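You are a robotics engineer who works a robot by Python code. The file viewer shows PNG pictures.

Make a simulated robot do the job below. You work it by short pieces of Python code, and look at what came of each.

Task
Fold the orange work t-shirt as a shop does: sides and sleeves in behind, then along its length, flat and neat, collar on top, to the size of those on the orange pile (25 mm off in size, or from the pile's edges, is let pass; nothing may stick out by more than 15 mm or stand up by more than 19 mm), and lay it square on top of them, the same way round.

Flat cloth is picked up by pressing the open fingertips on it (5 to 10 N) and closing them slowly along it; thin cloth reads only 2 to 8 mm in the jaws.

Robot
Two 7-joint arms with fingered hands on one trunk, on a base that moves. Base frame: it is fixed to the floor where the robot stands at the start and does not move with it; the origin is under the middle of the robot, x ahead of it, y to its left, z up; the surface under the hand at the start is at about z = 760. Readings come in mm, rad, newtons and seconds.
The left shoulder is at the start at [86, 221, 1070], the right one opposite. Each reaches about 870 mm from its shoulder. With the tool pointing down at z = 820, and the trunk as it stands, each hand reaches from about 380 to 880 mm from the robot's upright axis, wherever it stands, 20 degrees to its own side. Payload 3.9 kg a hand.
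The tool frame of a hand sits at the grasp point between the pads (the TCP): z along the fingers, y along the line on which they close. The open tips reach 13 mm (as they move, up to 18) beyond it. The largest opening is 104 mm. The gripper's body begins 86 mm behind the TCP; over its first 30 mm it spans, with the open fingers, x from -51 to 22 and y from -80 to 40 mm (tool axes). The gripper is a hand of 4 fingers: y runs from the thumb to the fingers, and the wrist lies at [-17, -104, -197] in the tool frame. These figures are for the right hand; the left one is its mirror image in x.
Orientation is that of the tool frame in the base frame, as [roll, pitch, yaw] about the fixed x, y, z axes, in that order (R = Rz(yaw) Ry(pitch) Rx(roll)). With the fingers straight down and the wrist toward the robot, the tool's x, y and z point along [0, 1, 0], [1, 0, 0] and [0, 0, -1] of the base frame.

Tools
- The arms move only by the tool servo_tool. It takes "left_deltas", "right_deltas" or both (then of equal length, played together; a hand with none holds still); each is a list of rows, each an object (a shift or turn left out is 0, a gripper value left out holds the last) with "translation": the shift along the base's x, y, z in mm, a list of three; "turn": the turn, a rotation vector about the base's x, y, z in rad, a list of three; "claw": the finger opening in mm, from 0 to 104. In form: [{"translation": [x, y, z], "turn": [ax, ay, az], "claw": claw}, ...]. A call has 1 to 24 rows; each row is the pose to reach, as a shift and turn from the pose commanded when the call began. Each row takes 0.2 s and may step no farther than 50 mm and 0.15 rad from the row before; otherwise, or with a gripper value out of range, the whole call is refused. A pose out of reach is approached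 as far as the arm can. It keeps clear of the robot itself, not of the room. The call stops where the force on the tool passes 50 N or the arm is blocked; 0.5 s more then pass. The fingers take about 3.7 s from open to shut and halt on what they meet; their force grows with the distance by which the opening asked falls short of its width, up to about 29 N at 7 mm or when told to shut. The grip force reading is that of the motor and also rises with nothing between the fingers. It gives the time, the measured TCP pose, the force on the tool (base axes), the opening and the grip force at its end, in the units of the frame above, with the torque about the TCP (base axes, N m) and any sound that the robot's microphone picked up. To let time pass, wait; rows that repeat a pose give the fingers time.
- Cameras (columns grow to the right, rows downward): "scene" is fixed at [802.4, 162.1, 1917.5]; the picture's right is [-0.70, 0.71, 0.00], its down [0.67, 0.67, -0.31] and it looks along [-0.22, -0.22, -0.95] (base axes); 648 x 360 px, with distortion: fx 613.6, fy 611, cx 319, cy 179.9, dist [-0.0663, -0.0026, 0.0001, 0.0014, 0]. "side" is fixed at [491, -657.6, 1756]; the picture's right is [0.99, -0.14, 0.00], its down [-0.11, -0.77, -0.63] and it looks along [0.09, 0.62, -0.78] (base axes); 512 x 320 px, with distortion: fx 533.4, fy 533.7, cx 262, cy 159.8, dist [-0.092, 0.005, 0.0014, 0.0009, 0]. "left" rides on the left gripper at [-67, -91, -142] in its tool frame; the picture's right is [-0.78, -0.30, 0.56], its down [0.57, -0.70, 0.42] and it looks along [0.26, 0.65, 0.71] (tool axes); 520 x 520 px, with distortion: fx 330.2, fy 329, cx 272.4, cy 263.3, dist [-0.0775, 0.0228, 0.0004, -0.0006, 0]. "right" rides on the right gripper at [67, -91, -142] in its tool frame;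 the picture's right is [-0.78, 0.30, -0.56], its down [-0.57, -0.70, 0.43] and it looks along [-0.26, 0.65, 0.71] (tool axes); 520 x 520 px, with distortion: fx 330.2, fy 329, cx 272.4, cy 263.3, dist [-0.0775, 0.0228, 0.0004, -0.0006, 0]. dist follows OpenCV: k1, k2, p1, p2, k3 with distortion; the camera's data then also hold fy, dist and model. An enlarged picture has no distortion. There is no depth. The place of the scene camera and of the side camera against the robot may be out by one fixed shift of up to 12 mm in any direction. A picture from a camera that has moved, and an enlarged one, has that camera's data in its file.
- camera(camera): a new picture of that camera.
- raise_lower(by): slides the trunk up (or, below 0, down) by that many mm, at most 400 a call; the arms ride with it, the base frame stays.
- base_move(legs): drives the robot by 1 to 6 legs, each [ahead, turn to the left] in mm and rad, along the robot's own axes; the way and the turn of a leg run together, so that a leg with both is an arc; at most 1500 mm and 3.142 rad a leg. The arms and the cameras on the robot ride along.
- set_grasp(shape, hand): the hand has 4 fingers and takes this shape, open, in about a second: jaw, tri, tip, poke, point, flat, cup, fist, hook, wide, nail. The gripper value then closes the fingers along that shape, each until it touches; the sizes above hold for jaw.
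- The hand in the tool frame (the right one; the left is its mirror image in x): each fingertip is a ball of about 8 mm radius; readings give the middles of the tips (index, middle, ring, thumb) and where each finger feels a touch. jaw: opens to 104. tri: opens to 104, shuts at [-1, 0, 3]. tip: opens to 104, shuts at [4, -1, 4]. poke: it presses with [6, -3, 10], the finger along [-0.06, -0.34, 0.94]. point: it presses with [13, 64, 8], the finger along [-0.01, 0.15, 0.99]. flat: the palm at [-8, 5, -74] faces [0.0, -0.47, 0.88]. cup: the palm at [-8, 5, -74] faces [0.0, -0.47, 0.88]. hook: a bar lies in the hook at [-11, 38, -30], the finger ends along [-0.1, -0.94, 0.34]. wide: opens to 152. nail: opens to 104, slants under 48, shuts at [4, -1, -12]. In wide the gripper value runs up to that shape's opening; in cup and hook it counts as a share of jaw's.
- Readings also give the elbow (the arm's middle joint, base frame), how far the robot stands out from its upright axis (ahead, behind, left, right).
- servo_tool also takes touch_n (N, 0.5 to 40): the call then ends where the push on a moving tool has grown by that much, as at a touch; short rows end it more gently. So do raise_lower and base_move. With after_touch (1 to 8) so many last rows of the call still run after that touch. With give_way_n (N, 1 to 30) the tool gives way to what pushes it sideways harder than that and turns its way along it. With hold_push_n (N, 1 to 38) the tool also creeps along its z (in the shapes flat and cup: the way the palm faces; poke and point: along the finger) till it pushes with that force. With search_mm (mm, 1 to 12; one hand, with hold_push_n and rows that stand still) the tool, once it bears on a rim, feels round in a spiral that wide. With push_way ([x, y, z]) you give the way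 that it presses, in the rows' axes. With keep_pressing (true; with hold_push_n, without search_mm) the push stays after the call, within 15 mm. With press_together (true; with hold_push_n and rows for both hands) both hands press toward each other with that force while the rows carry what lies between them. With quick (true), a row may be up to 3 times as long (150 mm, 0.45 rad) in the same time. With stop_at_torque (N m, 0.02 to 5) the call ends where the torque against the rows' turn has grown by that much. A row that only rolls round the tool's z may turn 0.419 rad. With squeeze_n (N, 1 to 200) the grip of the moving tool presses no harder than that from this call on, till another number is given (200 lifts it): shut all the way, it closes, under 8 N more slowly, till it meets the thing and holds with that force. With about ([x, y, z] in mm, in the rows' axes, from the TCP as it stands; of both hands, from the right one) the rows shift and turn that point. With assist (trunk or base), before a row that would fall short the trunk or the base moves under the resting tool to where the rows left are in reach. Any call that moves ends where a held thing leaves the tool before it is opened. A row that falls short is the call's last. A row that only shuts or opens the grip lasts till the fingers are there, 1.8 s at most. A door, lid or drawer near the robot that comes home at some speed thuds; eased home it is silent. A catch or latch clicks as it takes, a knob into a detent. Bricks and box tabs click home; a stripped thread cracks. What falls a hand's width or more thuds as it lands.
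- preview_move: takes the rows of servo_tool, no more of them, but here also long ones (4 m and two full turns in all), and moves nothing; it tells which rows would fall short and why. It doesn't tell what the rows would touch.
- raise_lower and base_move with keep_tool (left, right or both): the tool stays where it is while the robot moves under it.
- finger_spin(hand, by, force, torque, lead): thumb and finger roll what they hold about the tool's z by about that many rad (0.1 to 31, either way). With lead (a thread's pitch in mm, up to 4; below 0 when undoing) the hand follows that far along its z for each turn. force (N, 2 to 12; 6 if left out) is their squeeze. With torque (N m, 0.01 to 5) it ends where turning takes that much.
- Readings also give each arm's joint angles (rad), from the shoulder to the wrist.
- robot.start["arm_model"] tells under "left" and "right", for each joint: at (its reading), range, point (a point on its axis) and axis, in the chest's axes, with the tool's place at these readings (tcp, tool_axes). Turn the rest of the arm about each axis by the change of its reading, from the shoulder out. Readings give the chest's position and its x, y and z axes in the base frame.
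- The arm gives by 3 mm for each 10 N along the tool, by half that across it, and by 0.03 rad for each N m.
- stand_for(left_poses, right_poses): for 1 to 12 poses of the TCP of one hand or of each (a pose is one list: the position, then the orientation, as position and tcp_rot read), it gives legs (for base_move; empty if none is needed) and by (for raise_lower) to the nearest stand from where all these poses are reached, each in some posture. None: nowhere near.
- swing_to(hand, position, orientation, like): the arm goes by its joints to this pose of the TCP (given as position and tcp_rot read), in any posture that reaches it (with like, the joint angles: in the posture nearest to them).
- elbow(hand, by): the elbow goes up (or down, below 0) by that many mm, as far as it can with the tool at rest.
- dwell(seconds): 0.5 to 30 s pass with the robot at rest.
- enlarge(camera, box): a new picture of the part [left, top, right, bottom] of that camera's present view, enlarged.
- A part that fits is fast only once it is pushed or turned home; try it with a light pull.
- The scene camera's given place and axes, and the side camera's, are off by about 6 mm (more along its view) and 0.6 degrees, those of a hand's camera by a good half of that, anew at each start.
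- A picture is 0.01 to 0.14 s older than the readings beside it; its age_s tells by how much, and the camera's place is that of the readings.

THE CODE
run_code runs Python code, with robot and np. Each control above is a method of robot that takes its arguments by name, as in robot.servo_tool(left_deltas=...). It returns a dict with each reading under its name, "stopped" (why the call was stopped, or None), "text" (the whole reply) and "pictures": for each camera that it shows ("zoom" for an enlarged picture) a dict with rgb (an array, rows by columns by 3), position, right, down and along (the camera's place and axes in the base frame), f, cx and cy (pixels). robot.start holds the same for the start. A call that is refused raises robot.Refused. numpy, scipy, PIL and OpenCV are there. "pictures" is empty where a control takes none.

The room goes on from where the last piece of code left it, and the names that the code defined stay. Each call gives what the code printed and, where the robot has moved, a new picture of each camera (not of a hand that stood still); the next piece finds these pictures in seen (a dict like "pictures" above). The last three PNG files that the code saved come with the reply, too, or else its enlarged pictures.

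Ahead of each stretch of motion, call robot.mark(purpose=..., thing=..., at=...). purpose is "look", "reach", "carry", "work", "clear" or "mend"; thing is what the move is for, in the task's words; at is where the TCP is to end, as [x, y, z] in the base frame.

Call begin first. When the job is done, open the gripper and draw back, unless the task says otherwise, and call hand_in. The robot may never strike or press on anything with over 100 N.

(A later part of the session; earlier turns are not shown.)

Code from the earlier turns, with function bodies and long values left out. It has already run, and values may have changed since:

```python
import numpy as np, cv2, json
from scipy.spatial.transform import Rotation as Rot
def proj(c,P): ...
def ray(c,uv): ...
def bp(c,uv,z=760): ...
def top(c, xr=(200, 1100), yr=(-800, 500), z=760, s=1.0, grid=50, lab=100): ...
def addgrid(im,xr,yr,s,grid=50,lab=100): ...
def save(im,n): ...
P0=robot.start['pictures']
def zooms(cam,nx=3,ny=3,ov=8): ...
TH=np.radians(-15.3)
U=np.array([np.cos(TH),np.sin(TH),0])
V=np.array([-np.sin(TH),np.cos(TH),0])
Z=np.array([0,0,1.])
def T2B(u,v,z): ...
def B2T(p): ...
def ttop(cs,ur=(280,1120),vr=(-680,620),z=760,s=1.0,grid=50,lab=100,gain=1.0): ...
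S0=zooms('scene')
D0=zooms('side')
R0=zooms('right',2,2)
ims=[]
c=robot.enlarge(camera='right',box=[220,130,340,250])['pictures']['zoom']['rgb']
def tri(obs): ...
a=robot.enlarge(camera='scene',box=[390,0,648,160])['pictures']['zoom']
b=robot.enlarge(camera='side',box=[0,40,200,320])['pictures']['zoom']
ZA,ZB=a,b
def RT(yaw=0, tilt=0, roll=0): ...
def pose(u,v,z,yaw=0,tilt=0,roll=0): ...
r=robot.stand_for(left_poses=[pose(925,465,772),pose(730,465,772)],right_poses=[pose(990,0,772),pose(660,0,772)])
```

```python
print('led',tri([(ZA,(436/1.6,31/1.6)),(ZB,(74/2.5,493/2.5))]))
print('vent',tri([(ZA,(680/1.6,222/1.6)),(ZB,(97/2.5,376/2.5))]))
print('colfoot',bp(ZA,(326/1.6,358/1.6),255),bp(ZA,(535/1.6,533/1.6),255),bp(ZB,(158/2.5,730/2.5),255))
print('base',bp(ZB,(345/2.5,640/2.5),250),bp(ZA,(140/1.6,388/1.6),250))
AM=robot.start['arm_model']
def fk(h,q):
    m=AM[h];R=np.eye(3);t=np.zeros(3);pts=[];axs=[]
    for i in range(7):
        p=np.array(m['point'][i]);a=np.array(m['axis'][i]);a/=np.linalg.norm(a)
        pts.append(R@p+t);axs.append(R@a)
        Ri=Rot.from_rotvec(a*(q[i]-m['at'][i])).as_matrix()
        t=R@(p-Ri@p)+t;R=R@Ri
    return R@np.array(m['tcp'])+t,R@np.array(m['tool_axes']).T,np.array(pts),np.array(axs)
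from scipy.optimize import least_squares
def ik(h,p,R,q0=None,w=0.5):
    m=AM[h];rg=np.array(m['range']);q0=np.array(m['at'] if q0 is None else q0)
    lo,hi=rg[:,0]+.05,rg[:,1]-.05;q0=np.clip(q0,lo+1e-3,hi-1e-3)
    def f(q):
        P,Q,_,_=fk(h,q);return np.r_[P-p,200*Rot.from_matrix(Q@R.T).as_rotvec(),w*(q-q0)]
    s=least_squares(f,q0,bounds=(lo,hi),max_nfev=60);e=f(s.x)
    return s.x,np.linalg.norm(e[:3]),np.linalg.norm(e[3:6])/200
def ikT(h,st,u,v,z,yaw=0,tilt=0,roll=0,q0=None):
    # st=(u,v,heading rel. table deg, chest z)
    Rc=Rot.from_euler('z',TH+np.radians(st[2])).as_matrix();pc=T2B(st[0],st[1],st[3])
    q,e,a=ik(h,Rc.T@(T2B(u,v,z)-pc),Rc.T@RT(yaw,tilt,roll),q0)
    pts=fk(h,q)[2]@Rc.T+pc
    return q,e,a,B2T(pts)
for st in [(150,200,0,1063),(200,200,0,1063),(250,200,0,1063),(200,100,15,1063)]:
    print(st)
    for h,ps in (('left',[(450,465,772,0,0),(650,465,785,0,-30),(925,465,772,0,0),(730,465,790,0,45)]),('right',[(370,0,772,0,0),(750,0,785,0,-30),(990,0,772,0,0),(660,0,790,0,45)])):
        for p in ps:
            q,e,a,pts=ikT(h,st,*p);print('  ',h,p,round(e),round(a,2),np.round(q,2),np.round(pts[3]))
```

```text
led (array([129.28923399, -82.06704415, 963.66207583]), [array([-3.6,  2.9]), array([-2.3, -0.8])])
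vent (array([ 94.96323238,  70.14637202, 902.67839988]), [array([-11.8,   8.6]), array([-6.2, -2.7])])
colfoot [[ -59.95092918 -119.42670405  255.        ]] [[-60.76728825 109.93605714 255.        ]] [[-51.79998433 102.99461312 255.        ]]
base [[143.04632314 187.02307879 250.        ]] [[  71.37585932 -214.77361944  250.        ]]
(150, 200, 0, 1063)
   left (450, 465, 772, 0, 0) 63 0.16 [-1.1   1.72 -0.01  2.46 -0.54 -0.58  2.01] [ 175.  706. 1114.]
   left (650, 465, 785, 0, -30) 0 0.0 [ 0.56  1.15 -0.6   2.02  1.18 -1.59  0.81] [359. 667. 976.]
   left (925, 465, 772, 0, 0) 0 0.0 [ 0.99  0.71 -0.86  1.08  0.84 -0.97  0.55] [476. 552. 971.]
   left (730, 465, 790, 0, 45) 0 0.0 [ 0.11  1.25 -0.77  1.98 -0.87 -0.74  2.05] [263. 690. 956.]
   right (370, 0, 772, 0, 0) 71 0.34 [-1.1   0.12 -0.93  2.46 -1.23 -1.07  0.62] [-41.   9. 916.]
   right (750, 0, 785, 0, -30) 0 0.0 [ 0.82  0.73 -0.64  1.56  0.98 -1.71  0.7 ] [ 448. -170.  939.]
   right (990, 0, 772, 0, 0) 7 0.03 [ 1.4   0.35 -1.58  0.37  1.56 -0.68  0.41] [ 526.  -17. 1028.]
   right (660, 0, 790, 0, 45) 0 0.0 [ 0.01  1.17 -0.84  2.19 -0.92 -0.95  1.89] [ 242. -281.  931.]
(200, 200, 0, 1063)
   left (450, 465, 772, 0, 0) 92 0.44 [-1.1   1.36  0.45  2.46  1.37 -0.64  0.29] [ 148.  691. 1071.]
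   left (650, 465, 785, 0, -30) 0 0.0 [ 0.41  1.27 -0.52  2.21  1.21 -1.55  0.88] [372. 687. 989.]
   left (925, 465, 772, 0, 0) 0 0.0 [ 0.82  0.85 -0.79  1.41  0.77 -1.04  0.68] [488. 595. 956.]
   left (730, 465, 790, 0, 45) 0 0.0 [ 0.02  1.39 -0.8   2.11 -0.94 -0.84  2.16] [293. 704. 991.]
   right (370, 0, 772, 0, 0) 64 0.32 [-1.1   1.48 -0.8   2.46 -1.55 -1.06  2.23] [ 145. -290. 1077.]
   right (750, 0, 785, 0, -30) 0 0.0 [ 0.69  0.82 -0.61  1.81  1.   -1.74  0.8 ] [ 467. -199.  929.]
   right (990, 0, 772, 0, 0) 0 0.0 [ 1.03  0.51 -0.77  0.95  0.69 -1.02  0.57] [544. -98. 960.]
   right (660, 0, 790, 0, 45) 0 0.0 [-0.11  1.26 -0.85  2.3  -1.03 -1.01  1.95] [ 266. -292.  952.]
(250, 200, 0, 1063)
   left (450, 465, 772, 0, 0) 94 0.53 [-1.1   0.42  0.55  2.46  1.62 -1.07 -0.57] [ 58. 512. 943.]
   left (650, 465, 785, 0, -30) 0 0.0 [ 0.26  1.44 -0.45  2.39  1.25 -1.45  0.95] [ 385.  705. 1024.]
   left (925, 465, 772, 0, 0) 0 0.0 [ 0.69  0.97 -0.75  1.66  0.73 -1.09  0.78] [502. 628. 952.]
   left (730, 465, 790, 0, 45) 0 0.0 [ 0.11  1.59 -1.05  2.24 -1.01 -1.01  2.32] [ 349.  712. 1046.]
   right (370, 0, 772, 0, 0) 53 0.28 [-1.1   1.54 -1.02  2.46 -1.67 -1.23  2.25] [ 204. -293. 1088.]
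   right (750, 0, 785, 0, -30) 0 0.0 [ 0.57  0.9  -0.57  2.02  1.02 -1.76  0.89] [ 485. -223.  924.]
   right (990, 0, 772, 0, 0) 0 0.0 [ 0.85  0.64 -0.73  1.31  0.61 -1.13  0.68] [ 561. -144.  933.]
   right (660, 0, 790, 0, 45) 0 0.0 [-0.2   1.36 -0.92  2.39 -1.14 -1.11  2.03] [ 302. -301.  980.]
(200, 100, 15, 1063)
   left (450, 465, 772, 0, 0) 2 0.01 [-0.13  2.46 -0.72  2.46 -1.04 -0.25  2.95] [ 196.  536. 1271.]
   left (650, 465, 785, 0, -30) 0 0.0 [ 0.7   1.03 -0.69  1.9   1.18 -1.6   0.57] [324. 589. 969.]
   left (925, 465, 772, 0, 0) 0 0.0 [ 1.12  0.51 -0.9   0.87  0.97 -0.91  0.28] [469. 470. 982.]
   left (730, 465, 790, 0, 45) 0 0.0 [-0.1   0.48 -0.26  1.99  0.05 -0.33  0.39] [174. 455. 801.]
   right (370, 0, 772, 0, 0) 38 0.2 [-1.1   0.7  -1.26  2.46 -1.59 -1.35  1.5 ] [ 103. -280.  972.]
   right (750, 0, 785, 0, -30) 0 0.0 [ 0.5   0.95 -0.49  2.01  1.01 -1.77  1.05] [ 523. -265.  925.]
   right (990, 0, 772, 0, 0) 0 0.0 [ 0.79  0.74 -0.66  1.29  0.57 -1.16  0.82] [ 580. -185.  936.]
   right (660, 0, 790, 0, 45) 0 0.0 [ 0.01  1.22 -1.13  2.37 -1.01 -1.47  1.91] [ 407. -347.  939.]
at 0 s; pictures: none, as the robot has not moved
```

```python
from scipy.spatial.transform import Slerp
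from scipy.interpolate import PchipInterpolator
ST=dict(robot.start)
def upd(r,show=True):
    global ST
    for k,v in r.items():
        if k!='pictures': ST[k]=v
    if show: rep(r)
    return r
def cur(h): return np.array(ST[h+'_position'],float),Rot.from_euler('xyz',ST[h+'_tcp_rot']).as_matrix()
def ytr(R):
    R0=np.array([[0,1,0],[1,0,0],[0,0,-1.]]).T
    M=R0.T@Rot.from_euler('z',-TH).as_matrix()@R
    a=Rot.from_matrix(M).as_euler('ZXY',degrees=True);return np.array([-a[0],-a[1],a[2]])
def rep(r):
    print('t',r.get('time_s'),'stopped:',r.get('stopped'))
    for h in ('left','right'):
        p,R=cur(h);print(' ',h,'T',np.round(B2T(p),1),'ytr',np.round(ytr(R),1),'F',np.round(B2T(ST[h+'_force']),1),'w',ST[h+'_gripper_width'],'g',ST[h+'_grasp_force'],'q',np.round(ST[h+'_joint angles'],2))
    print('  base',np.round(B2T(np.r_[ST['robot x, y, heading'][:2],0])[:2],1),round(np.degrees(ST['robot x, y, heading'][2]-TH),1),'chest z',ST['chest position'][2])
    known=set(robot.start.keys())
    for k in r:
        if k not in known: print('  ',k,r[k])
def rows(h,W):
    # W: list of (u,v,z,yaw,tilt,roll,claw or None)
    p0,R0=cur(h);out=[]
    for w in W:
        d={'translation':[float(x) for x in T2B(*w[:3])-p0],'turn':[float(x) for x in Rot.from_matrix(RT(*w[3:6])@R0.T).as_rotvec()]}
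        if len(w)>6 and w[6] is not None and not np.isnan(w[6]): d['claw']=float(np.clip(w[6],0,104))
        out.append(d)
    return out
def here(h):
    p,R=cur(h);return np.r_[B2T(p),ytr(R)]
def path(h,keys,n,ts=None,claw=None,ease=True,start=None):
    K=np.array([here(h) if start is None else start]+[list(k[:6]) for k in keys],float)
    if ts is None:
        d=np.linalg.norm(np.diff(K[:,:3],axis=0),axis=1)+2.0*np.linalg.norm(np.diff(K[:,3:],axis=0),axis=1)+1e-6;ts=np.cumsum(d)/d.sum()
    f=PchipInterpolator(np.r_[0,ts],K,axis=0);s=np.arange(1,n+1)/n
    if ease: s=0.45*s+0.55*(s*s*(3-2*s))
    W=f(np.clip(s,0,1))
    cl=[claw]*n if (claw is None or np.isscalar(claw)) else claw
    return [list(w)+[c] for w,c in zip(W,cl)]
def go(L=None,R=None,show=True,**kw):
    a={}
    if L is not None:a['left_deltas']=rows('left',L)
    if R is not None:a['right_deltas']=rows('right',R)
    return upd(robot.servo_tool(**a,**kw),show)
def prev(L=None,R=None):
    a={}
    if L is not None:a['left_deltas']=rows('left',L)
    if R is not None:a['right_deltas']=rows('right',R)
    r=robot.preview_move(**a);print(r['text']);return r
def mark(p,t,at): robot.mark(purpose=p,thing=t,at=[float(x) for x in T2B(*at[:3])])
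rep(robot.start)
print(ytr(RT(20,30,10)))
L=[(470,465,850,0,0,0),(470,465,778,0,0,0),(490,465,778,0,0,0),(549,465,830,0,-20,0),(600,465,785,0,-45,0),(640,465,850,0,-45,0)]
R=[(370,-5,850,0,0,0),(370,-5,778,0,0,0),(393,-5,778,0,0,0),(549,-5,910,0,-20,0),(700,-5,785,0,-45,0),(740,-5,850,0,-45,0)]
prev(L,R);
```

```text
t 0.0 stopped: None
  left T [ 448.6  300.1 1017.6] ytr [15.   0.2 -0.4] F [0. 0. 0.] w 103.7 g 0.0 q [ 0.89  1.16 -0.42  2.34  1.12 -1.76  1.11]
  right T [611.6 -86.5 977.8] ytr [15.4 -0.1 -0.5] F [0. 0. 0.] w 103.7 g 0.2 q [ 0.68  1.08 -0.29  2.16  0.96 -1.68  0.82]
  base [3.2 1.1] 15.5 chest z 1063.0
[20. 30. 10.]
left hand would fall short: row 5, 6 (row 5: the arm is stretched; short by 21.0 mm and 0.14 rad; no clear posture reaches the last pose from here; it does with the base 200.0 mm ahead and 0.0 to the left; with assist the robot looks for a place from which the rows are in reach)
right hand would fall short: row 1, 2, 3, 4, 5, 6 (row 1: joint 4, 6 at its end (1 is at the shoulder); short by 146.0 mm and 0.14 rad; no clear posture reaches the last pose from here; it does with the base 100.0 mm ahead and 0.0 to the left; it does with the tool turned by [0.157, -0.419, -0.262] rad about the base axes; with assist the robot looks for a place from which the rows are in reach)
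left fingertips at the last pose, as now bent (base frame): [[775.0, 258.0, 806.0], [781.0, 280.0, 805.0], [790.0, 302.0, 808.0], [698.0, 291.0, 892.0]]
right fingertips at the last pose, as now bent (base frame): [[754.0, -199.0, 806.0], [748.0, -221.0, 805.0], [743.0, -245.0, 808.0], [671.0, -189.0, 892.0]]
at 0 s; pictures: scene, side
```

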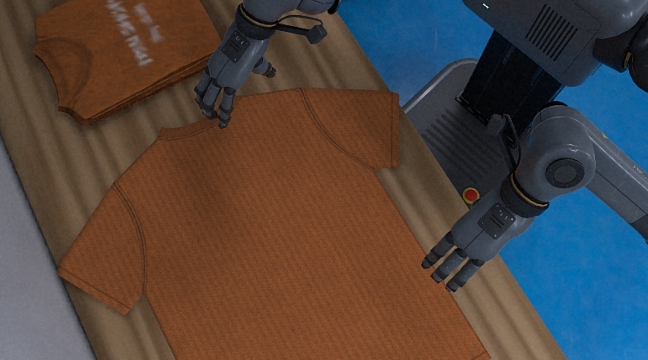

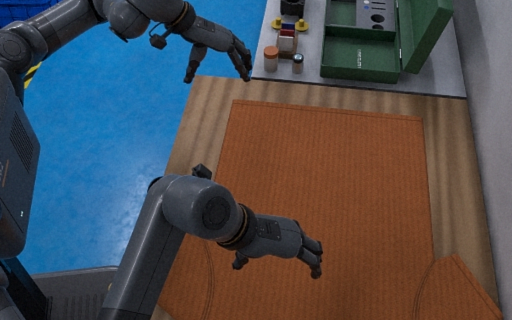

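```python
def chain(h,st,ps,q0=None):
    q=np.array(ST[h+'_joint angles'] if q0 is None else q0);out=[]
    for p in ps:
        q,e,a,pts=ikT(h,st,*p[:6],q0=q);rg=np.array(AM[h]['range'])
        out.append((e+200*a,np.min(np.minimum(q-rg[:,0],rg[:,1]-q)),q,pts))
    return out
for st in [(3,1,15.5,1063),(3,1,15.5,1150),(3,1,15.5,1220),(3,1,15.5,1300),(60,17,15.5,1250),(60,17,15.5,1330),(100,28,15.5,1330)]:
    print(st)
    for yw in (0,20):
        Lp=[(470,465,778,0,0,0),(549,465,830,0,-20,0),(600,465,785,0,-40,0)]
        Rp=[(450,-30,850,yw,0,0),(370,-5,778,yw,0,0),(549,-5,910,yw/2,-20,0),(700,-5,785,0,-40,0)]
        print('  yaw',yw,'L',[(round(o[0]),round(o[1],2)) for o in chain('left',st,Lp)],'R',[(round(o[0]),round(o[1],2)) for o in chain('right',st,Rp)])
```

```text
(3, 1, 15.5, 1063)
  yaw 0 L [(0, np.float64(0.52)), (0, np.float64(0.51)), (22, np.float64(0.33))] R [(0, np.float64(0.05)), (0, np.float64(0.05)), (71, np.float64(0.05)), (0, np.float64(0.25))]
  yaw 20 L [(0, np.float64(0.52)), (0, np.float64(0.51)), (22, np.float64(0.33))] R [(0, np.float64(0.05)), (10, np.float64(0.05)), (71, np.float64(0.05)), (0, np.float64(0.25))]
(3, 1, 15.5, 1150)
  yaw 0 L [(0, np.float64(0.65)), (0, np.float64(0.7)), (36, np.float64(0.33))] R [(0, np.float64(0.05)), (0, np.float64(0.12)), (0, np.float64(0.05)), (0, np.float64(0.41))]
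  yaw 20 L [(0, np.float64(0.65)), (0, np.float64(0.7)), (36, np.float64(0.33))] R [(0, np.float64(0.05)), (0, np.float64(0.1)), (0, np.float64(0.05)), (0, np.float64(0.4))]
(3, 1, 15.5, 1220)
  yaw 0 L [(0, np.float64(0.81)), (0, np.float64(0.84)), (56, np.float64(0.33))] R [(0, np.float64(0.19)), (0, np.float64(0.31)), (0, np.float64(0.23)), (18, np.float64(0.33))]
  yaw 20 L [(0, np.float64(0.81)), (0, np.float64(0.84)), (56, np.float64(0.33))] R [(0, np.float64(0.15)), (0, np.float64(0.27)), (0, np.float64(0.27)), (18, np.float64(0.33))]
(3, 1, 15.5, 1300)
  yaw 0 L [(0, np.float64(1.05)), (0, np.float64(0.97)), (86, np.float64(0.33))] R [(0, np.float64(0.41)), (0, np.float64(0.58)), (0, np.float64(0.42)), (49, np.float64(0.33))]
  yaw 20 L [(0, np.float64(1.05)), (0, np.float64(0.97)), (86, np.float64(0.33))] R [(0, np.float64(0.38)), (0, np.float64(0.54)), (0, np.float64(0.44)), (49, np.float64(0.33))]
(60, 17, 15.5, 1250)
  yaw 0 L [(0, np.float64(0.7)), (0, np.float64(0.87)), (14, np.float64(0.33))] R [(0, np.float64(0.15)), (0, np.float64(0.34)), (0, np.float64(0.24)), (0, np.float64(0.57))]
  yaw 20 L [(0, np.float64(0.7)), (0, np.float64(0.87)), (14, np.float64(0.33))] R [(0, np.float64(0.11)), (0, np.float64(0.3)), (0, np.float64(0.28)), (0, np.float64(0.56))]
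(60, 17, 15.5, 1330)
  yaw 0 L [(0, np.float64(0.97)), (0, np.float64(1.01)), (49, np.float64(0.33))] R [(0, np.float64(0.4)), (0, np.float64(0.62)), (0, np.float64(0.46)), (13, np.float64(0.33))]
  yaw 20 L [(0, np.float64(0.97)), (0, np.float64(1.01)), (49, np.float64(0.33))] R [(0, np.float64(0.37)), (0, np.float64(0.59)), (0, np.float64(0.48)), (13, np.float64(0.33))]
(100, 28, 15.5, 1330)
  yaw 0 L [(0, np.float64(0.86)), (0, np.float64(0.99)), (14, np.float64(0.33))] R [(0, np.float64(0.34)), (0, np.float64(0.6)), (0, np.float64(0.37)), (0, np.float64(0.73))]
  yaw 20 L [(0, np.float64(0.86)), (0, np.float64(0.99)), (14, np.float64(0.33))] R [(0, np.float64(0.31)), (0, np.float64(0.57)), (0, np.float64(0.38)), (0, np.float64(0.73))]
at 0 s; pictures: none, as the robot has not moved
```

```python
mark('reach','near sleeve and hem corner of the orange t-shirt',(370,-5,800))
upd(robot.raise_lower(by=150,keep_tool='both'))
L=[(470,465,850,0,0,0),(470,465,778,0,0,0),(490,465,778,0,0,0),(549,465,830,0,-15,0),(600,465,785,0,-25,0),(610,465,830,0,-15,0)]
R=[(370,-5,850,0,0,0),(370,-5,778,0,0,0),(393,-5,778,0,0,0),(549,-5,910,0,-15,0),(700,-5,785,0,-25,0),(710,-5,830,0,-15,0)]
prev(L,R);
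```

```text
t 2.7 stopped: None
  left T [ 448.9  300.3 1016.6] ytr [15.2  0.2 -0.4] F [-0.1  0.3  0.3] w 103.7 g 0.1 q [ 0.57  1.16 -0.64  2.4   0.72 -1.48  1.16]
  right T [611.3 -86.4 977.3] ytr [15.5 -0.1 -0.5] F [-0.  -0.3  0.2] w 103.7 g 0.1 q [ 0.39  1.03 -0.44  2.15  0.66 -1.38  0.84]
  base [3.2 1.1] 15.5 chest z 1210.0
left hand would fall short: row 5 (row 5: the arm is stretched; short by 5.0 mm and 0.017 rad; another posture of the arm reaches the last pose; with assist the robot looks for a place from which the rows are in reach)
left fingertips at the last pose, as now bent (base frame): [[762.0, 261.0, 813.0], [768.0, 283.0, 812.0], [776.0, 306.0, 815.0], [655.0, 303.0, 846.0]]
right fingertips at the last pose, as now bent (base frame): [[741.0, -196.0, 812.0], [736.0, -218.0, 811.0], [730.0, -241.0, 815.0], [627.0, -177.0, 845.0]]
at 3 s; pictures: scene, side
```

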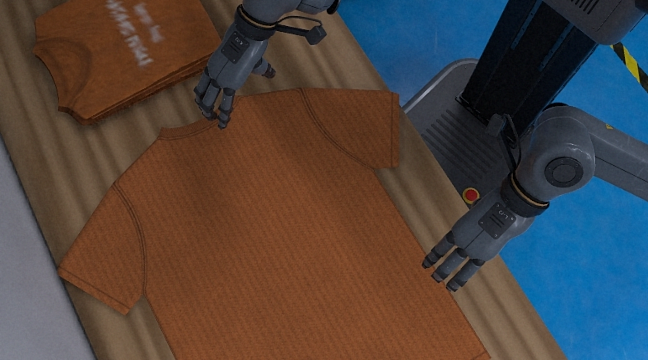

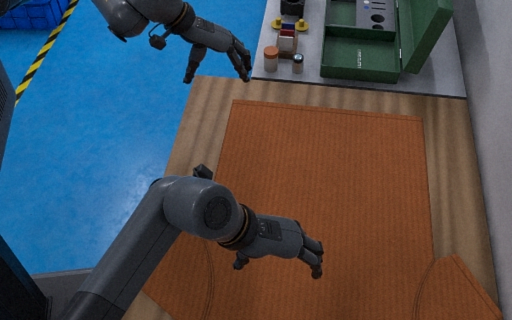

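```python
mark('reach','near sleeve and hem corner of the orange t-shirt',(371,-5,797))
n=14
cl=lambda a,b,n,k=None:[float(x) for x in np.maximum(b,a-5.2*np.arange(1,n+1))] if b<a else [float(x) for x in np.minimum(b,a+5.2*np.arange(1,n+1))]
L=path('left',[(466,450,860,2,0,0),(469,465,797,0,0,0)],n,claw=cl(104,40,n))
R=path('right',[(390,-12,860,2,0,0),(371,-5,797,0,0,0)],n,claw=cl(104,45,n))
r=go(L,R)
print(r['text'])
```

```text
t 6.0 stopped: None
  left T [468.5 465.4 797.5] ytr [-0.3 -0.2  0. ] F [-0.   0.1 -0.1] w 38.9 g 0.1 q [ 0.28  1.13 -0.71  1.77  0.79 -0.68  0.45]
  right T [371.   -4.9 797.4] ytr [0.1 0.2 0.1] F [-0.1 -0.1  0.2] w 45.0 g 0.0 q [ 0.06  0.76 -1.18  2.27 -0.32 -1.56  1.56]
  base [3.2 1.1] 15.5 chest z 1212.8
   left joints allow a turn about the tool's z of [2.269, -3.142]
   right joints allow a turn about the tool's z of [1.047, -5.934]
time_s: 6.0
left_position: [574.7, 325.3, 797.5]
left_tcp_rot: [-3.138, 0.0, 1.299]
left_force: [0.0, 0.1, -0.1]
left_moment: [-0.01, -0.01, 0.0]
left_gripper_width: 38.9
left_grasp_force: 0.1
left_shape: jaw
left_fingertips: [[-9.0, 25.6, 4.1], [11.6, 26.7, 4.5], [32.1, 28.0, -0.1], [-0.2, -27.1, 2.6]]
left_joint angles: [0.284, 1.134, -0.707, 1.768, 0.794, -0.682, 0.452]
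left_elbow: [155.9, 472.0, 1088.0]
right_position: [356.6, -102.6, 797.4]
right_tcp_rot: [3.138, -0.002, 1.306]
right_force: [-0.1, -0.1, 0.2]
right_moment: [0.01, 0.01, 0.01]
right_gripper_width: 45.0
right_grasp_force: 0.0
right_shape: jaw
right_fingertips: [[8.6, 29.5, 3.2], [-11.2, 29.3, 4.1], [-32.3, 30.3, -0.1], [0.2, -32.1, 2.9]]
right_joint angles: [0.061, 0.764, -1.175, 2.272, -0.323, -1.555, 1.562]
right_elbow: [99.1, -402.8, 986.0]
left joints allow a turn about the tool's z of: [2.269, -3.142]
right joints allow a turn about the tool's z of: [1.047, -5.934]
trunk travel left (down, up): [-666.0, 274.0]
robot x, y, heading: [3.4, 0.2, 0.003]
stands out: [640.0, 240.0, 550.0, 480.0]
chest position: [0.2, 0.2, 1212.8]
chest axes: [[1.0, 0.0, -0.0001], [0.0, 1.0, -0.0001], [0.0001, 0.0001, 1.0]]
at 6 s; pictures: scene, right, left, side
```

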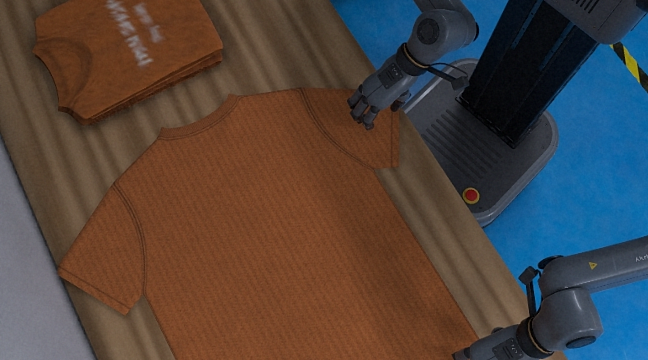

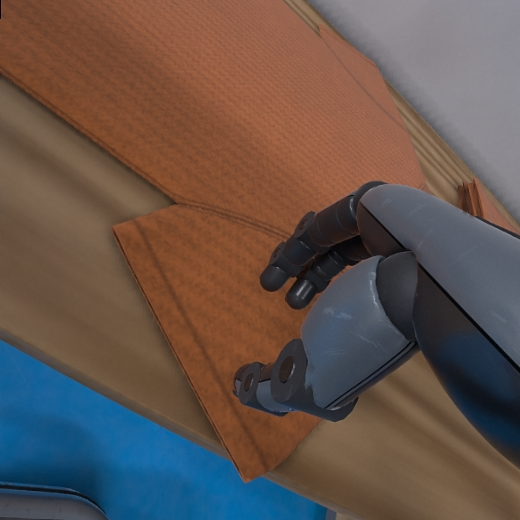

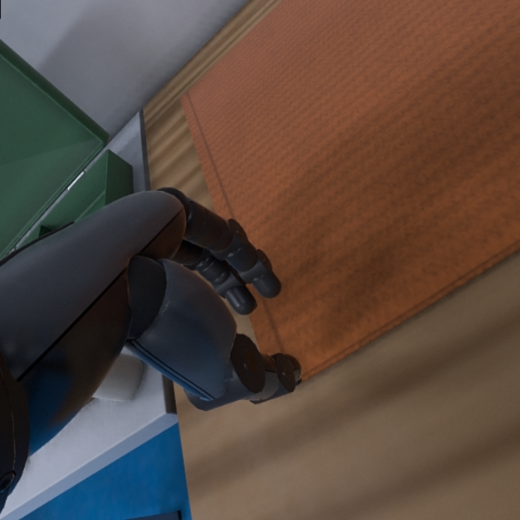

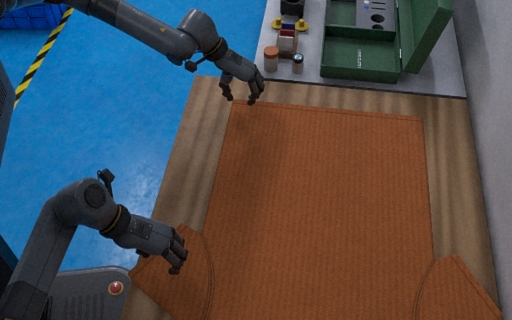

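```python
def tips(h):
    p,R=cur(h);return B2T(np.array(ST[h+'_fingertips'])@R.T+p)
def dots(im,pts,ur,vr,s,col=(0,255,0),r=8):
    for p in pts: cv2.circle(im,(int((vr[1]-p[1])*s),int((ur[1]-p[0])*s)),int(r*s),col,1,cv2.LINE_AA)
    return im
ur,vr=(380,600),(330,550);a=dots(ttop(seen['left'],ur,vr,761,3,grid=25,lab=50,gain=1.4),tips('left'),ur,vr,3)
ur,vr=(280,500),(-110,110);b=dots(ttop(seen['right'],ur,vr,761,3,grid=25,lab=50,gain=1.4),tips('right'),ur,vr,3)
save(np.hstack([a,b]),'a.png')
S1=zooms('scene');save(ttop(S1,gain=1.5),'b.png')
print(tips('left'),tips('right'))
```

```text
[[494.03521181 456.29666306 793.30805473]
 [495.23183043 476.89119945 792.9041054 ]
 [496.64593242 497.38469926 797.49940527]
 [441.3834343  465.34743724 794.99737748]] [[400.52651284   3.8057649  794.32320988]
 [400.37407701 -15.99278502 793.38289899]
 [401.4062416  -37.09889178 797.54425615]
 [338.94479531  -4.73228144 794.38510081]]
at 6 s; pictures: a.png, b.png
```

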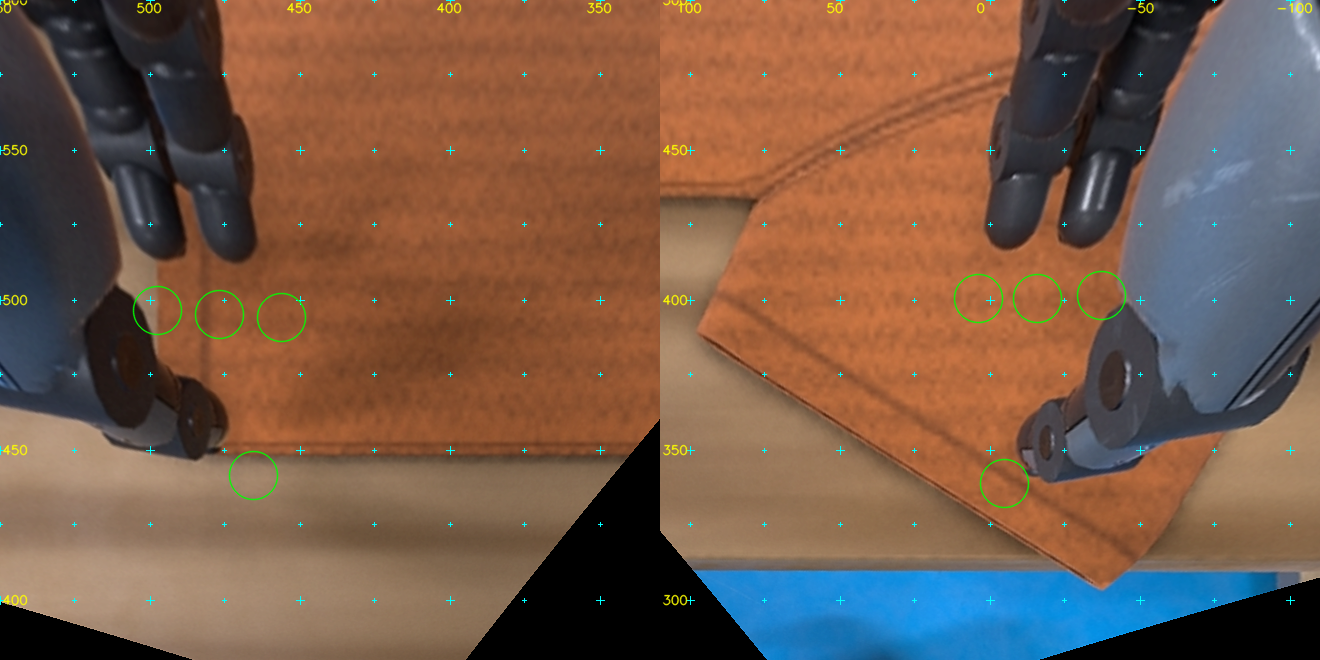

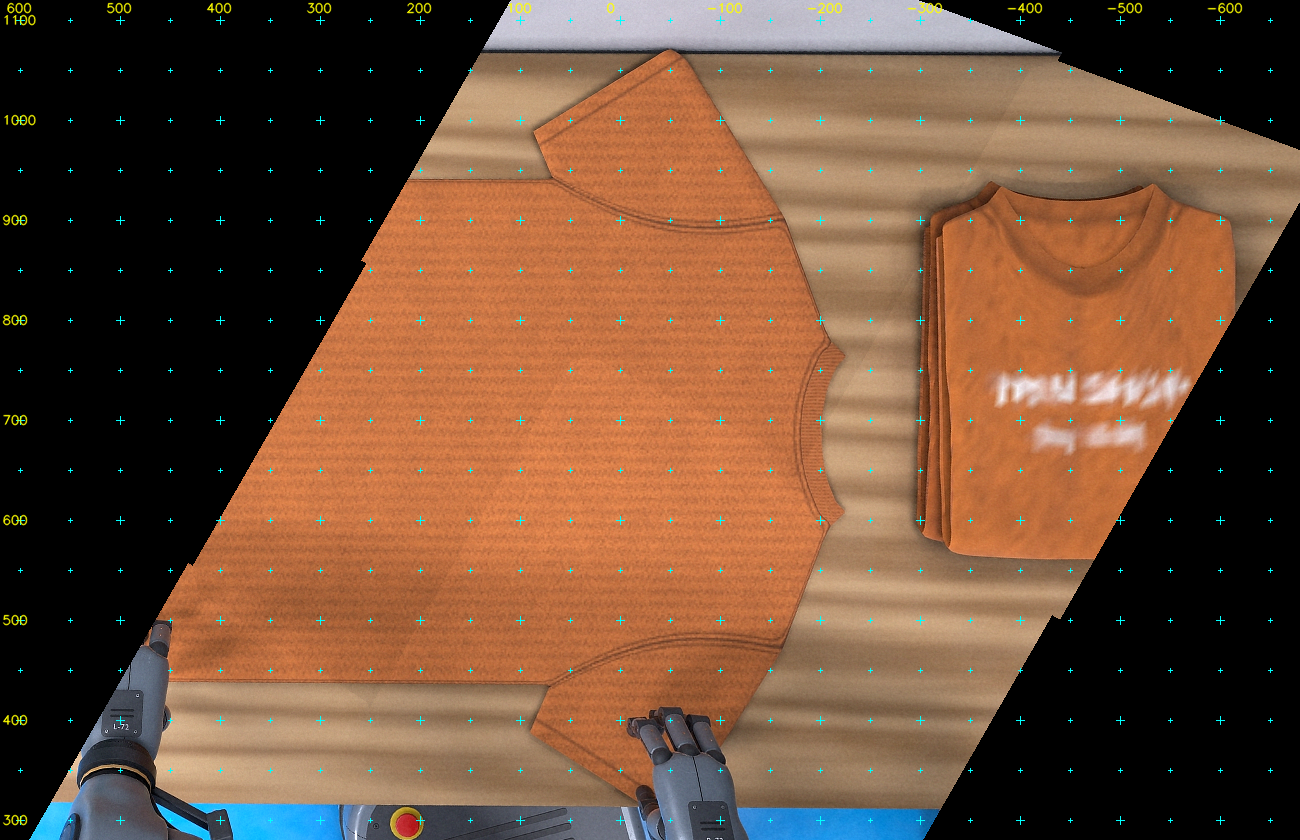

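```python
mark('reach','near sleeve and hem corner of the orange t-shirt',(371,-5,774))
L=[(474,466,790,0,0,0,None),(478,467,784,0,0,0,None)]+[(478,467,781,0,0,0,None)]*6
R=[(370,-3,790,0,0,0,None),(369,-2,784,0,0,0,None)]+[(369,-2,781,0,0,0,None)]*6
r=go(L,R,hold_push_n=7)
print(r['text'])
```

```text
t 8.1 stopped: None
  left T [478.  466.3 776.3] ytr [0.  0.7 0. ] F [-1.6 -0.2  6. ] w 41.0 g 0.0 q [ 0.3   1.06 -0.73  1.68  0.76 -0.64  0.44]
  right T [368.7  -2.1 773.3] ytr [-0.4  0.1 -0.2] F [-0.4 -1.3  8.8] w 42.8 g 0.0 q [ 0.05  0.73 -1.19  2.19 -0.35 -1.52  1.59]
  base [3.2 1.1] 15.5 chest z 1212.7
   left_mean force [-1.3, -0.35, 7.19]
   right_mean force [-0.3, -0.67, 7.29]
   left joints allow a turn about the tool's z of [1.745, -2.967]
   right joints allow a turn about the tool's z of [1.222, -1.92]
time_s: 8.1
left_position: [584.1, 323.6, 776.3]
left_tcp_rot: [3.13, 0.0, 1.304]
left_force: [-1.6, 0.2, 6.0]
left_mean force: [-1.3, -0.35, 7.19]
left_moment: [-0.1, -0.18, -0.02]
left_gripper_width: 41.0
left_grasp_force: 0.0
left_shape: jaw
left_fingertips: [[-9.6, 27.7, 4.2], [11.3, 28.6, 4.2], [32.1, 28.0, -0.1], [-0.4, -29.0, 3.6]]
left_joint angles: [0.304, 1.065, -0.731, 1.679, 0.761, -0.644, 0.435]
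left_elbow: [164.1, 461.0, 1071.9]
right_position: [355.1, -99.3, 773.3]
right_tcp_rot: [3.14, 0.003, 1.297]
right_force: [-0.7, -1.2, 8.8]
right_mean force: [-0.3, -0.67, 7.29]
right_moment: [0.03, 0.07, 0.03]
right_gripper_width: 42.8
right_grasp_force: 0.0
right_shape: jaw
right_fingertips: [[9.4, 29.9, 5.7], [-11.2, 29.3, 4.1], [-32.3, 30.3, -0.1], [-0.1, -30.7, 3.4]]
right_joint angles: [0.054, 0.733, -1.19, 2.192, -0.347, -1.515, 1.587]
right_elbow: [97.2, -395.1, 980.0]
left joints allow a turn about the tool's z of: [1.745, -2.967]
right joints allow a turn about the tool's z of: [1.222, -1.92]
trunk travel left (down, up): [-666.0, 274.0]
robot x, y, heading: [3.4, 0.2, 0.003]
stands out: [650.0, 240.0, 540.0, 470.0]
chest position: [-1.6, -0.3, 1212.7]
chest axes: [[1.0, 0.0, 0.0016], [0.0, 1.0, 0.0003], [-0.0016, -0.0003, 1.0]]
at 8 s; pictures: scene, right, left, side
```

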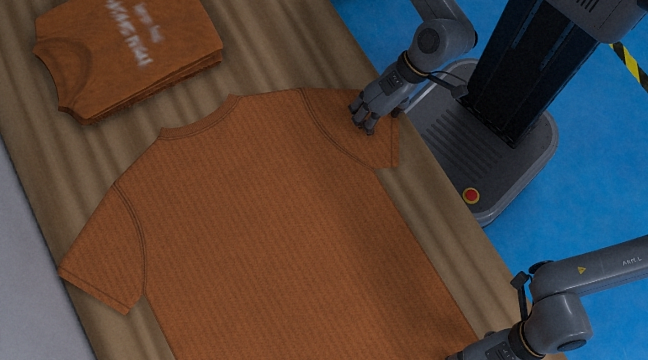

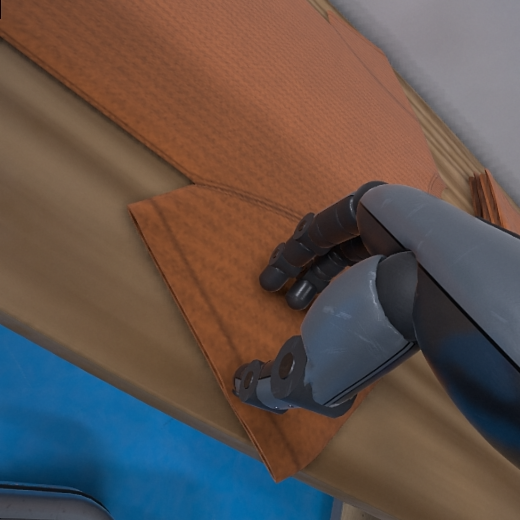

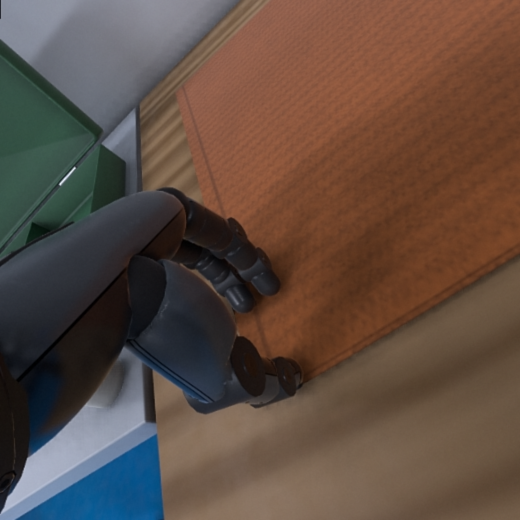

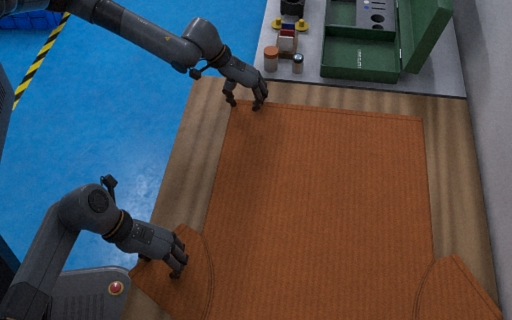

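```python
def pinch_rows(w0,n,dirT,share=0.5,hold=3):
    out=[]
    for i in range(1,n+1):
        w=w0*(1-i/n); d=(w0-w)*share
        out.append({'translation':[float(x) for x in T2B(dirT[0]*d,dirT[1]*d,0)],'claw':float(w)})
    return out+[dict(out[-1])]*hold
mark('work','pinch up the near side of the orange t-shirt',(390,-2,773))
r=upd(robot.servo_tool(left_deltas=pinch_rows(40,10,(1,0),0.45),right_deltas=pinch_rows(44,10,(1,0),0.45),hold_push_n=7))
print(r['text'])
def closeups(name='a.png',hands=('left','right')):
    ims=[]
    for h in hands:
        box=[170,230,370,430] if h=='left' else [170,230,370,430]
        ims.append(robot.enlarge(camera=h,box=box)['pictures']['zoom']['rgb'])
    save(np.clip(np.hstack(ims)*1.5,0,255).astype(np.uint8),name)
closeups()
```

```text
t 11.0 stopped: None
  left T [496.2 466.2 775.8] ytr [0.1 0.4 0.1] F [-1.6 -0.   7.7] w 2.9 g 28.9 q [ 0.36  1.02 -0.75  1.61  0.78 -0.66  0.41]
  right T [387.7  -1.8 772.3] ytr [-0.3  0.2  0. ] F [-2.3  0.3  8.4] w 3.2 g 28.8 q [ 0.08  0.73 -1.15  2.17 -0.3  -1.48  1.57]
  base [3.2 1.1] 15.5 chest z 1212.7
   left_mean force [-2.02, 0.07, 7.78]
   right_mean force [-2.02, 0.76, 7.95]
   left joints allow a turn about the tool's z of [1.571, -2.618]
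   right joints allow a turn about the tool's z of [1.222, -1.745]
time_s: 11.0
left_position: [601.6, 318.8, 775.8]
left_tcp_rot: [3.134, -0.002, 1.306]
left_force: [-1.6, 0.4, 7.7]
left_mean force: [-2.02, 0.07, 7.78]
left_moment: [-0.03, -0.02, -0.01]
left_gripper_width: 2.9
left_grasp_force: 28.9
left_shape: jaw
left_fingertips: [[-7.1, 5.1, 1.8], [11.3, 9.8, 3.9], [29.9, 4.6, 0.4], [0.1, -1.8, -0.1]]
left_joint angles: [0.363, 1.021, -0.75, 1.614, 0.78, -0.663, 0.408]
left_elbow: [180.1, 452.0, 1067.0]
right_position: [373.5, -104.0, 772.3]
right_tcp_rot: [3.138, 0.0, 1.299]
right_force: [-2.1, 0.9, 8.4]
right_mean force: [-2.02, 0.76, 7.95]
right_moment: [0.04, -0.07, 0.02]
right_gripper_width: 3.2
right_grasp_force: 28.8
right_shape: jaw
right_fingertips: [[7.1, 7.7, 2.9], [-11.6, 8.4, 2.2], [-29.6, 4.1, 0.8], [0.2, -3.3, 0.9]]
right_joint angles: [0.075, 0.731, -1.154, 2.166, -0.305, -1.485, 1.567]
right_elbow: [104.0, -394.9, 980.9]
left joints allow a turn about the tool's z of: [1.571, -2.618]
right joints allow a turn about the tool's z of: [1.222, -1.745]
trunk travel left (down, up): [-666.0, 274.0]
robot x, y, heading: [3.4, 0.2, 0.003]
stands out: [650.0, 240.0, 530.0, 470.0]
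chest position: [-1.9, -0.0, 1212.7]
chest axes: [[1.0, 0.0, 0.002], [0.0, 1.0, 0.0], [-0.002, 0.0, 1.0]]
at 11 s; pictures: scene, right, left, side, a.png
```

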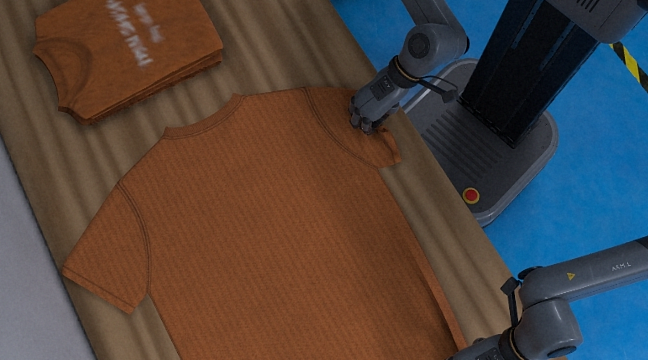

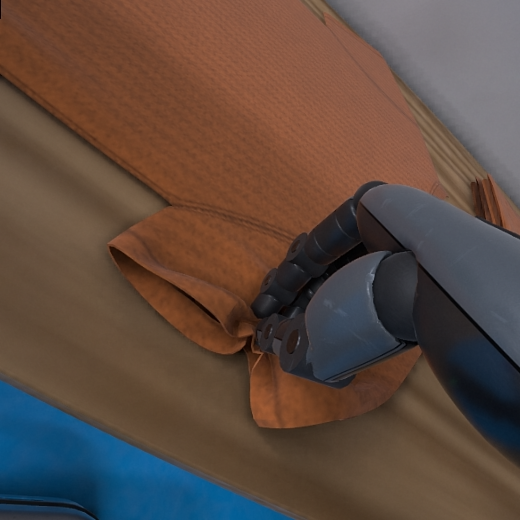

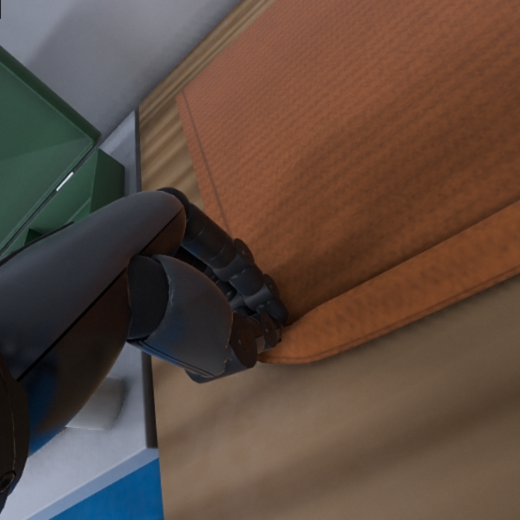

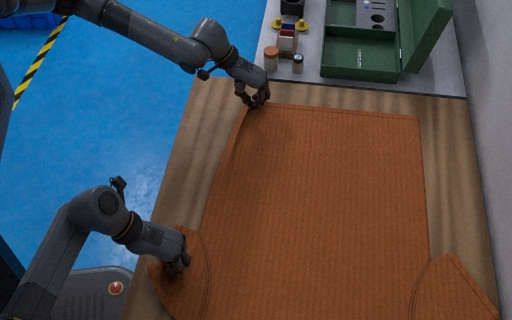

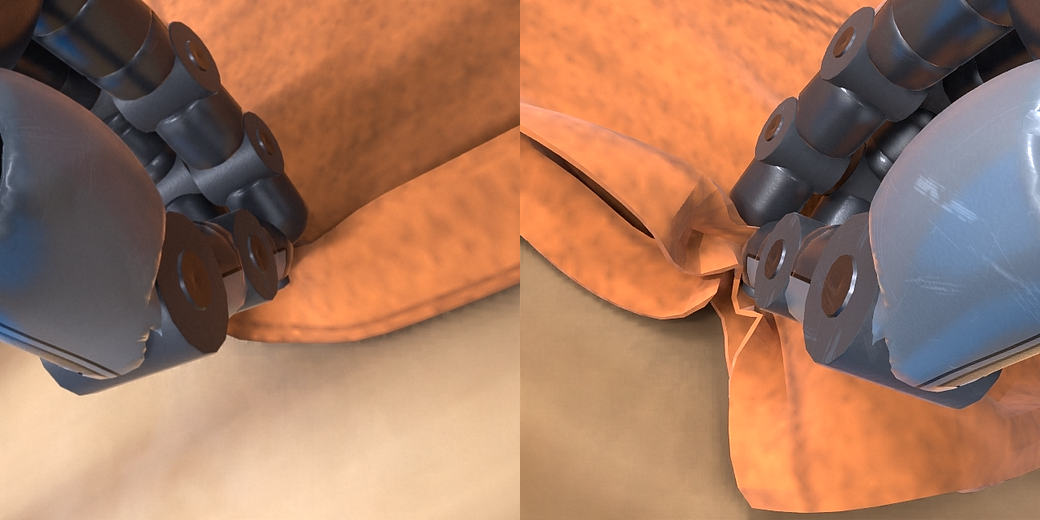

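```python
def both(name='a.png',ur=(280,1120),vr=(-680,620),z=761,s=1.0):
    global SC,SD
    SC=zooms('scene');SD=zooms('side')
    save(ttop(SC,ur,vr,z,s,gain=1.5),name);save(ttop(SD,ur,vr,z,s,gain=1.5),'b.png')
both()
```

```text
at 11 s; pictures: a.png, b.png
```

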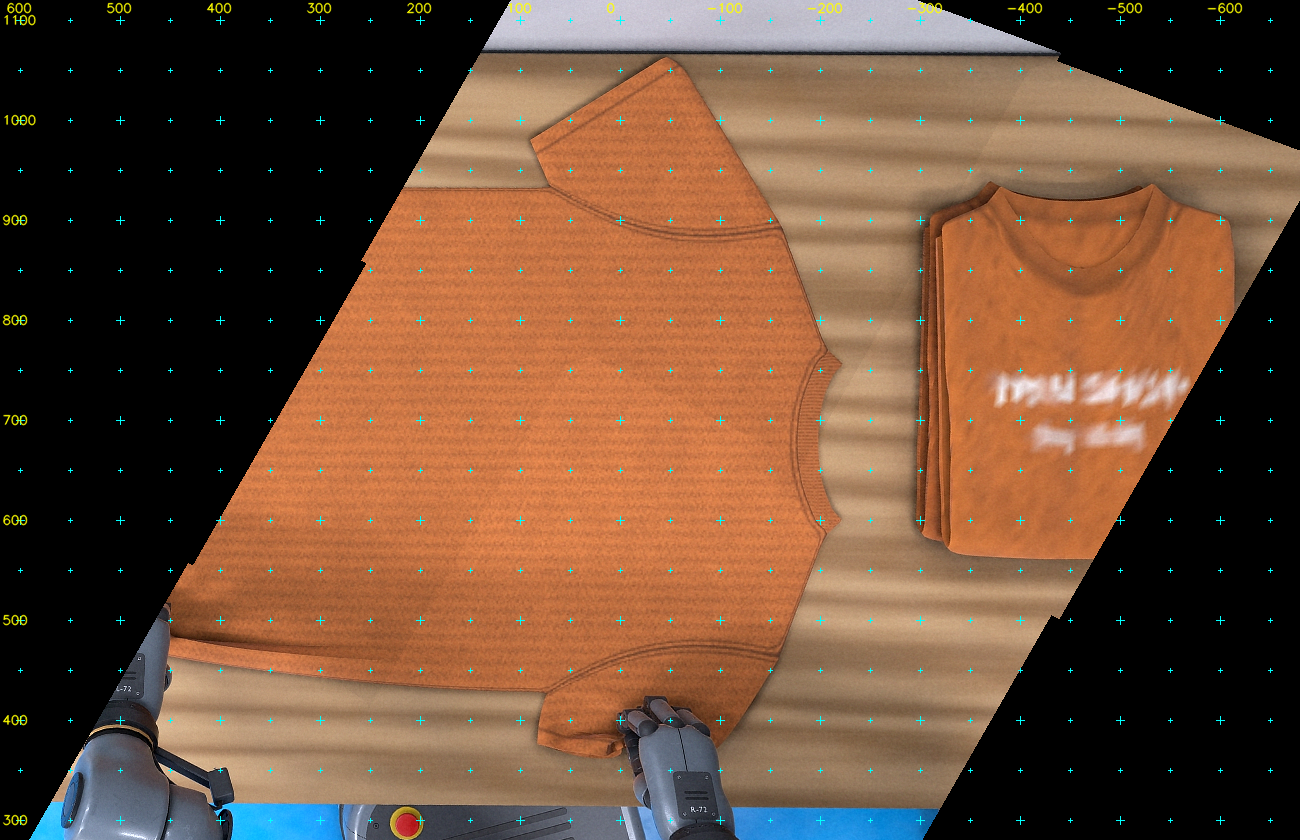

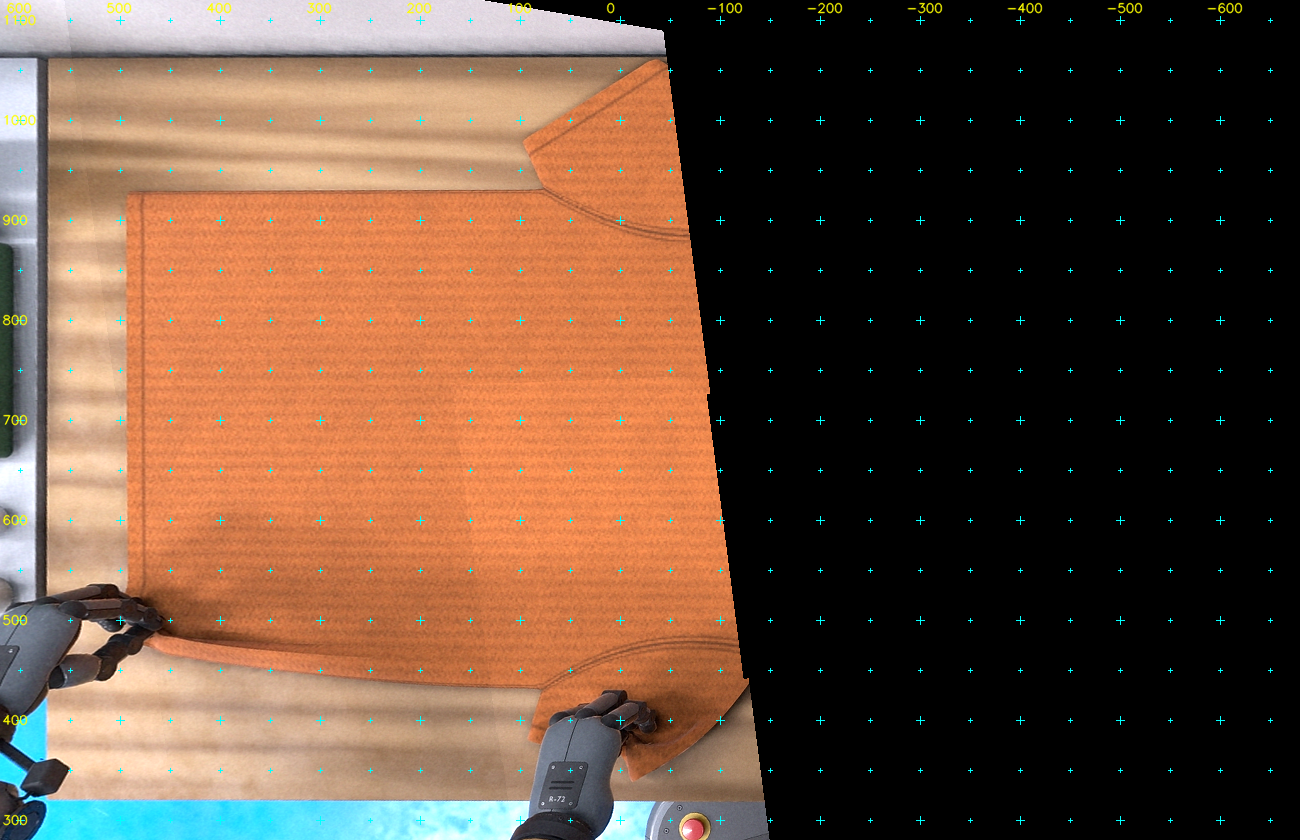

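```python
def arc(p0,p1,H,s,z0,z1):
    th=np.pi*s;a=(1-np.cos(th))/2
    h=H*(0.6*np.sin(th)+0.4*(1-abs(np.cos(th))**1.4))
    p=np.array(p0)*(1-a)+np.array(p1)*a
    return [p[0],p[1],z0*(1-a)+z1*a+h,p[2],p[3],p[4],None]
FL=lambda s:arc((496,466,0,0,0),(592,468,0,-20,0),50,s,777,788)
FR=lambda s:arc((388,-2,0,0,0),(682,-2,0,-25,0),132,s,774,790)
mark('work','fold the near side and sleeve of the orange t-shirt in',(682,-2,790))
ss=np.linspace(0,0.68,15)[1:]
r=go([FL(s) for s in ss],[FR(s) for s in ss])
both()
```

```text
t 14.4 stopped: None
  left T [569.1 468.  817.8] ytr [ -0.1 -15.5   0.1] F [ 0.5 -0.2 -0.7] w 1.4 g 29.2 q [ 0.8   0.81 -0.85  1.19  1.08 -1.05  0.18]
  right T [614.4  -2.5 880. ] ytr [  0.3 -19.4   0.2] F [-0.  -0.2 -0.1] w 1.1 g 29.1 q [ 0.61  0.6  -0.63  1.69  0.59 -1.63  1.01]
  base [3.2 1.1] 15.5 chest z 1212.6
   left joints allow a turn about the tool's z of [0.524, -1.571]
   right joints allow a turn about the tool's z of [1.745, -2.094]
at 15 s; pictures: scene, right, left, side, a.png, b.png
```

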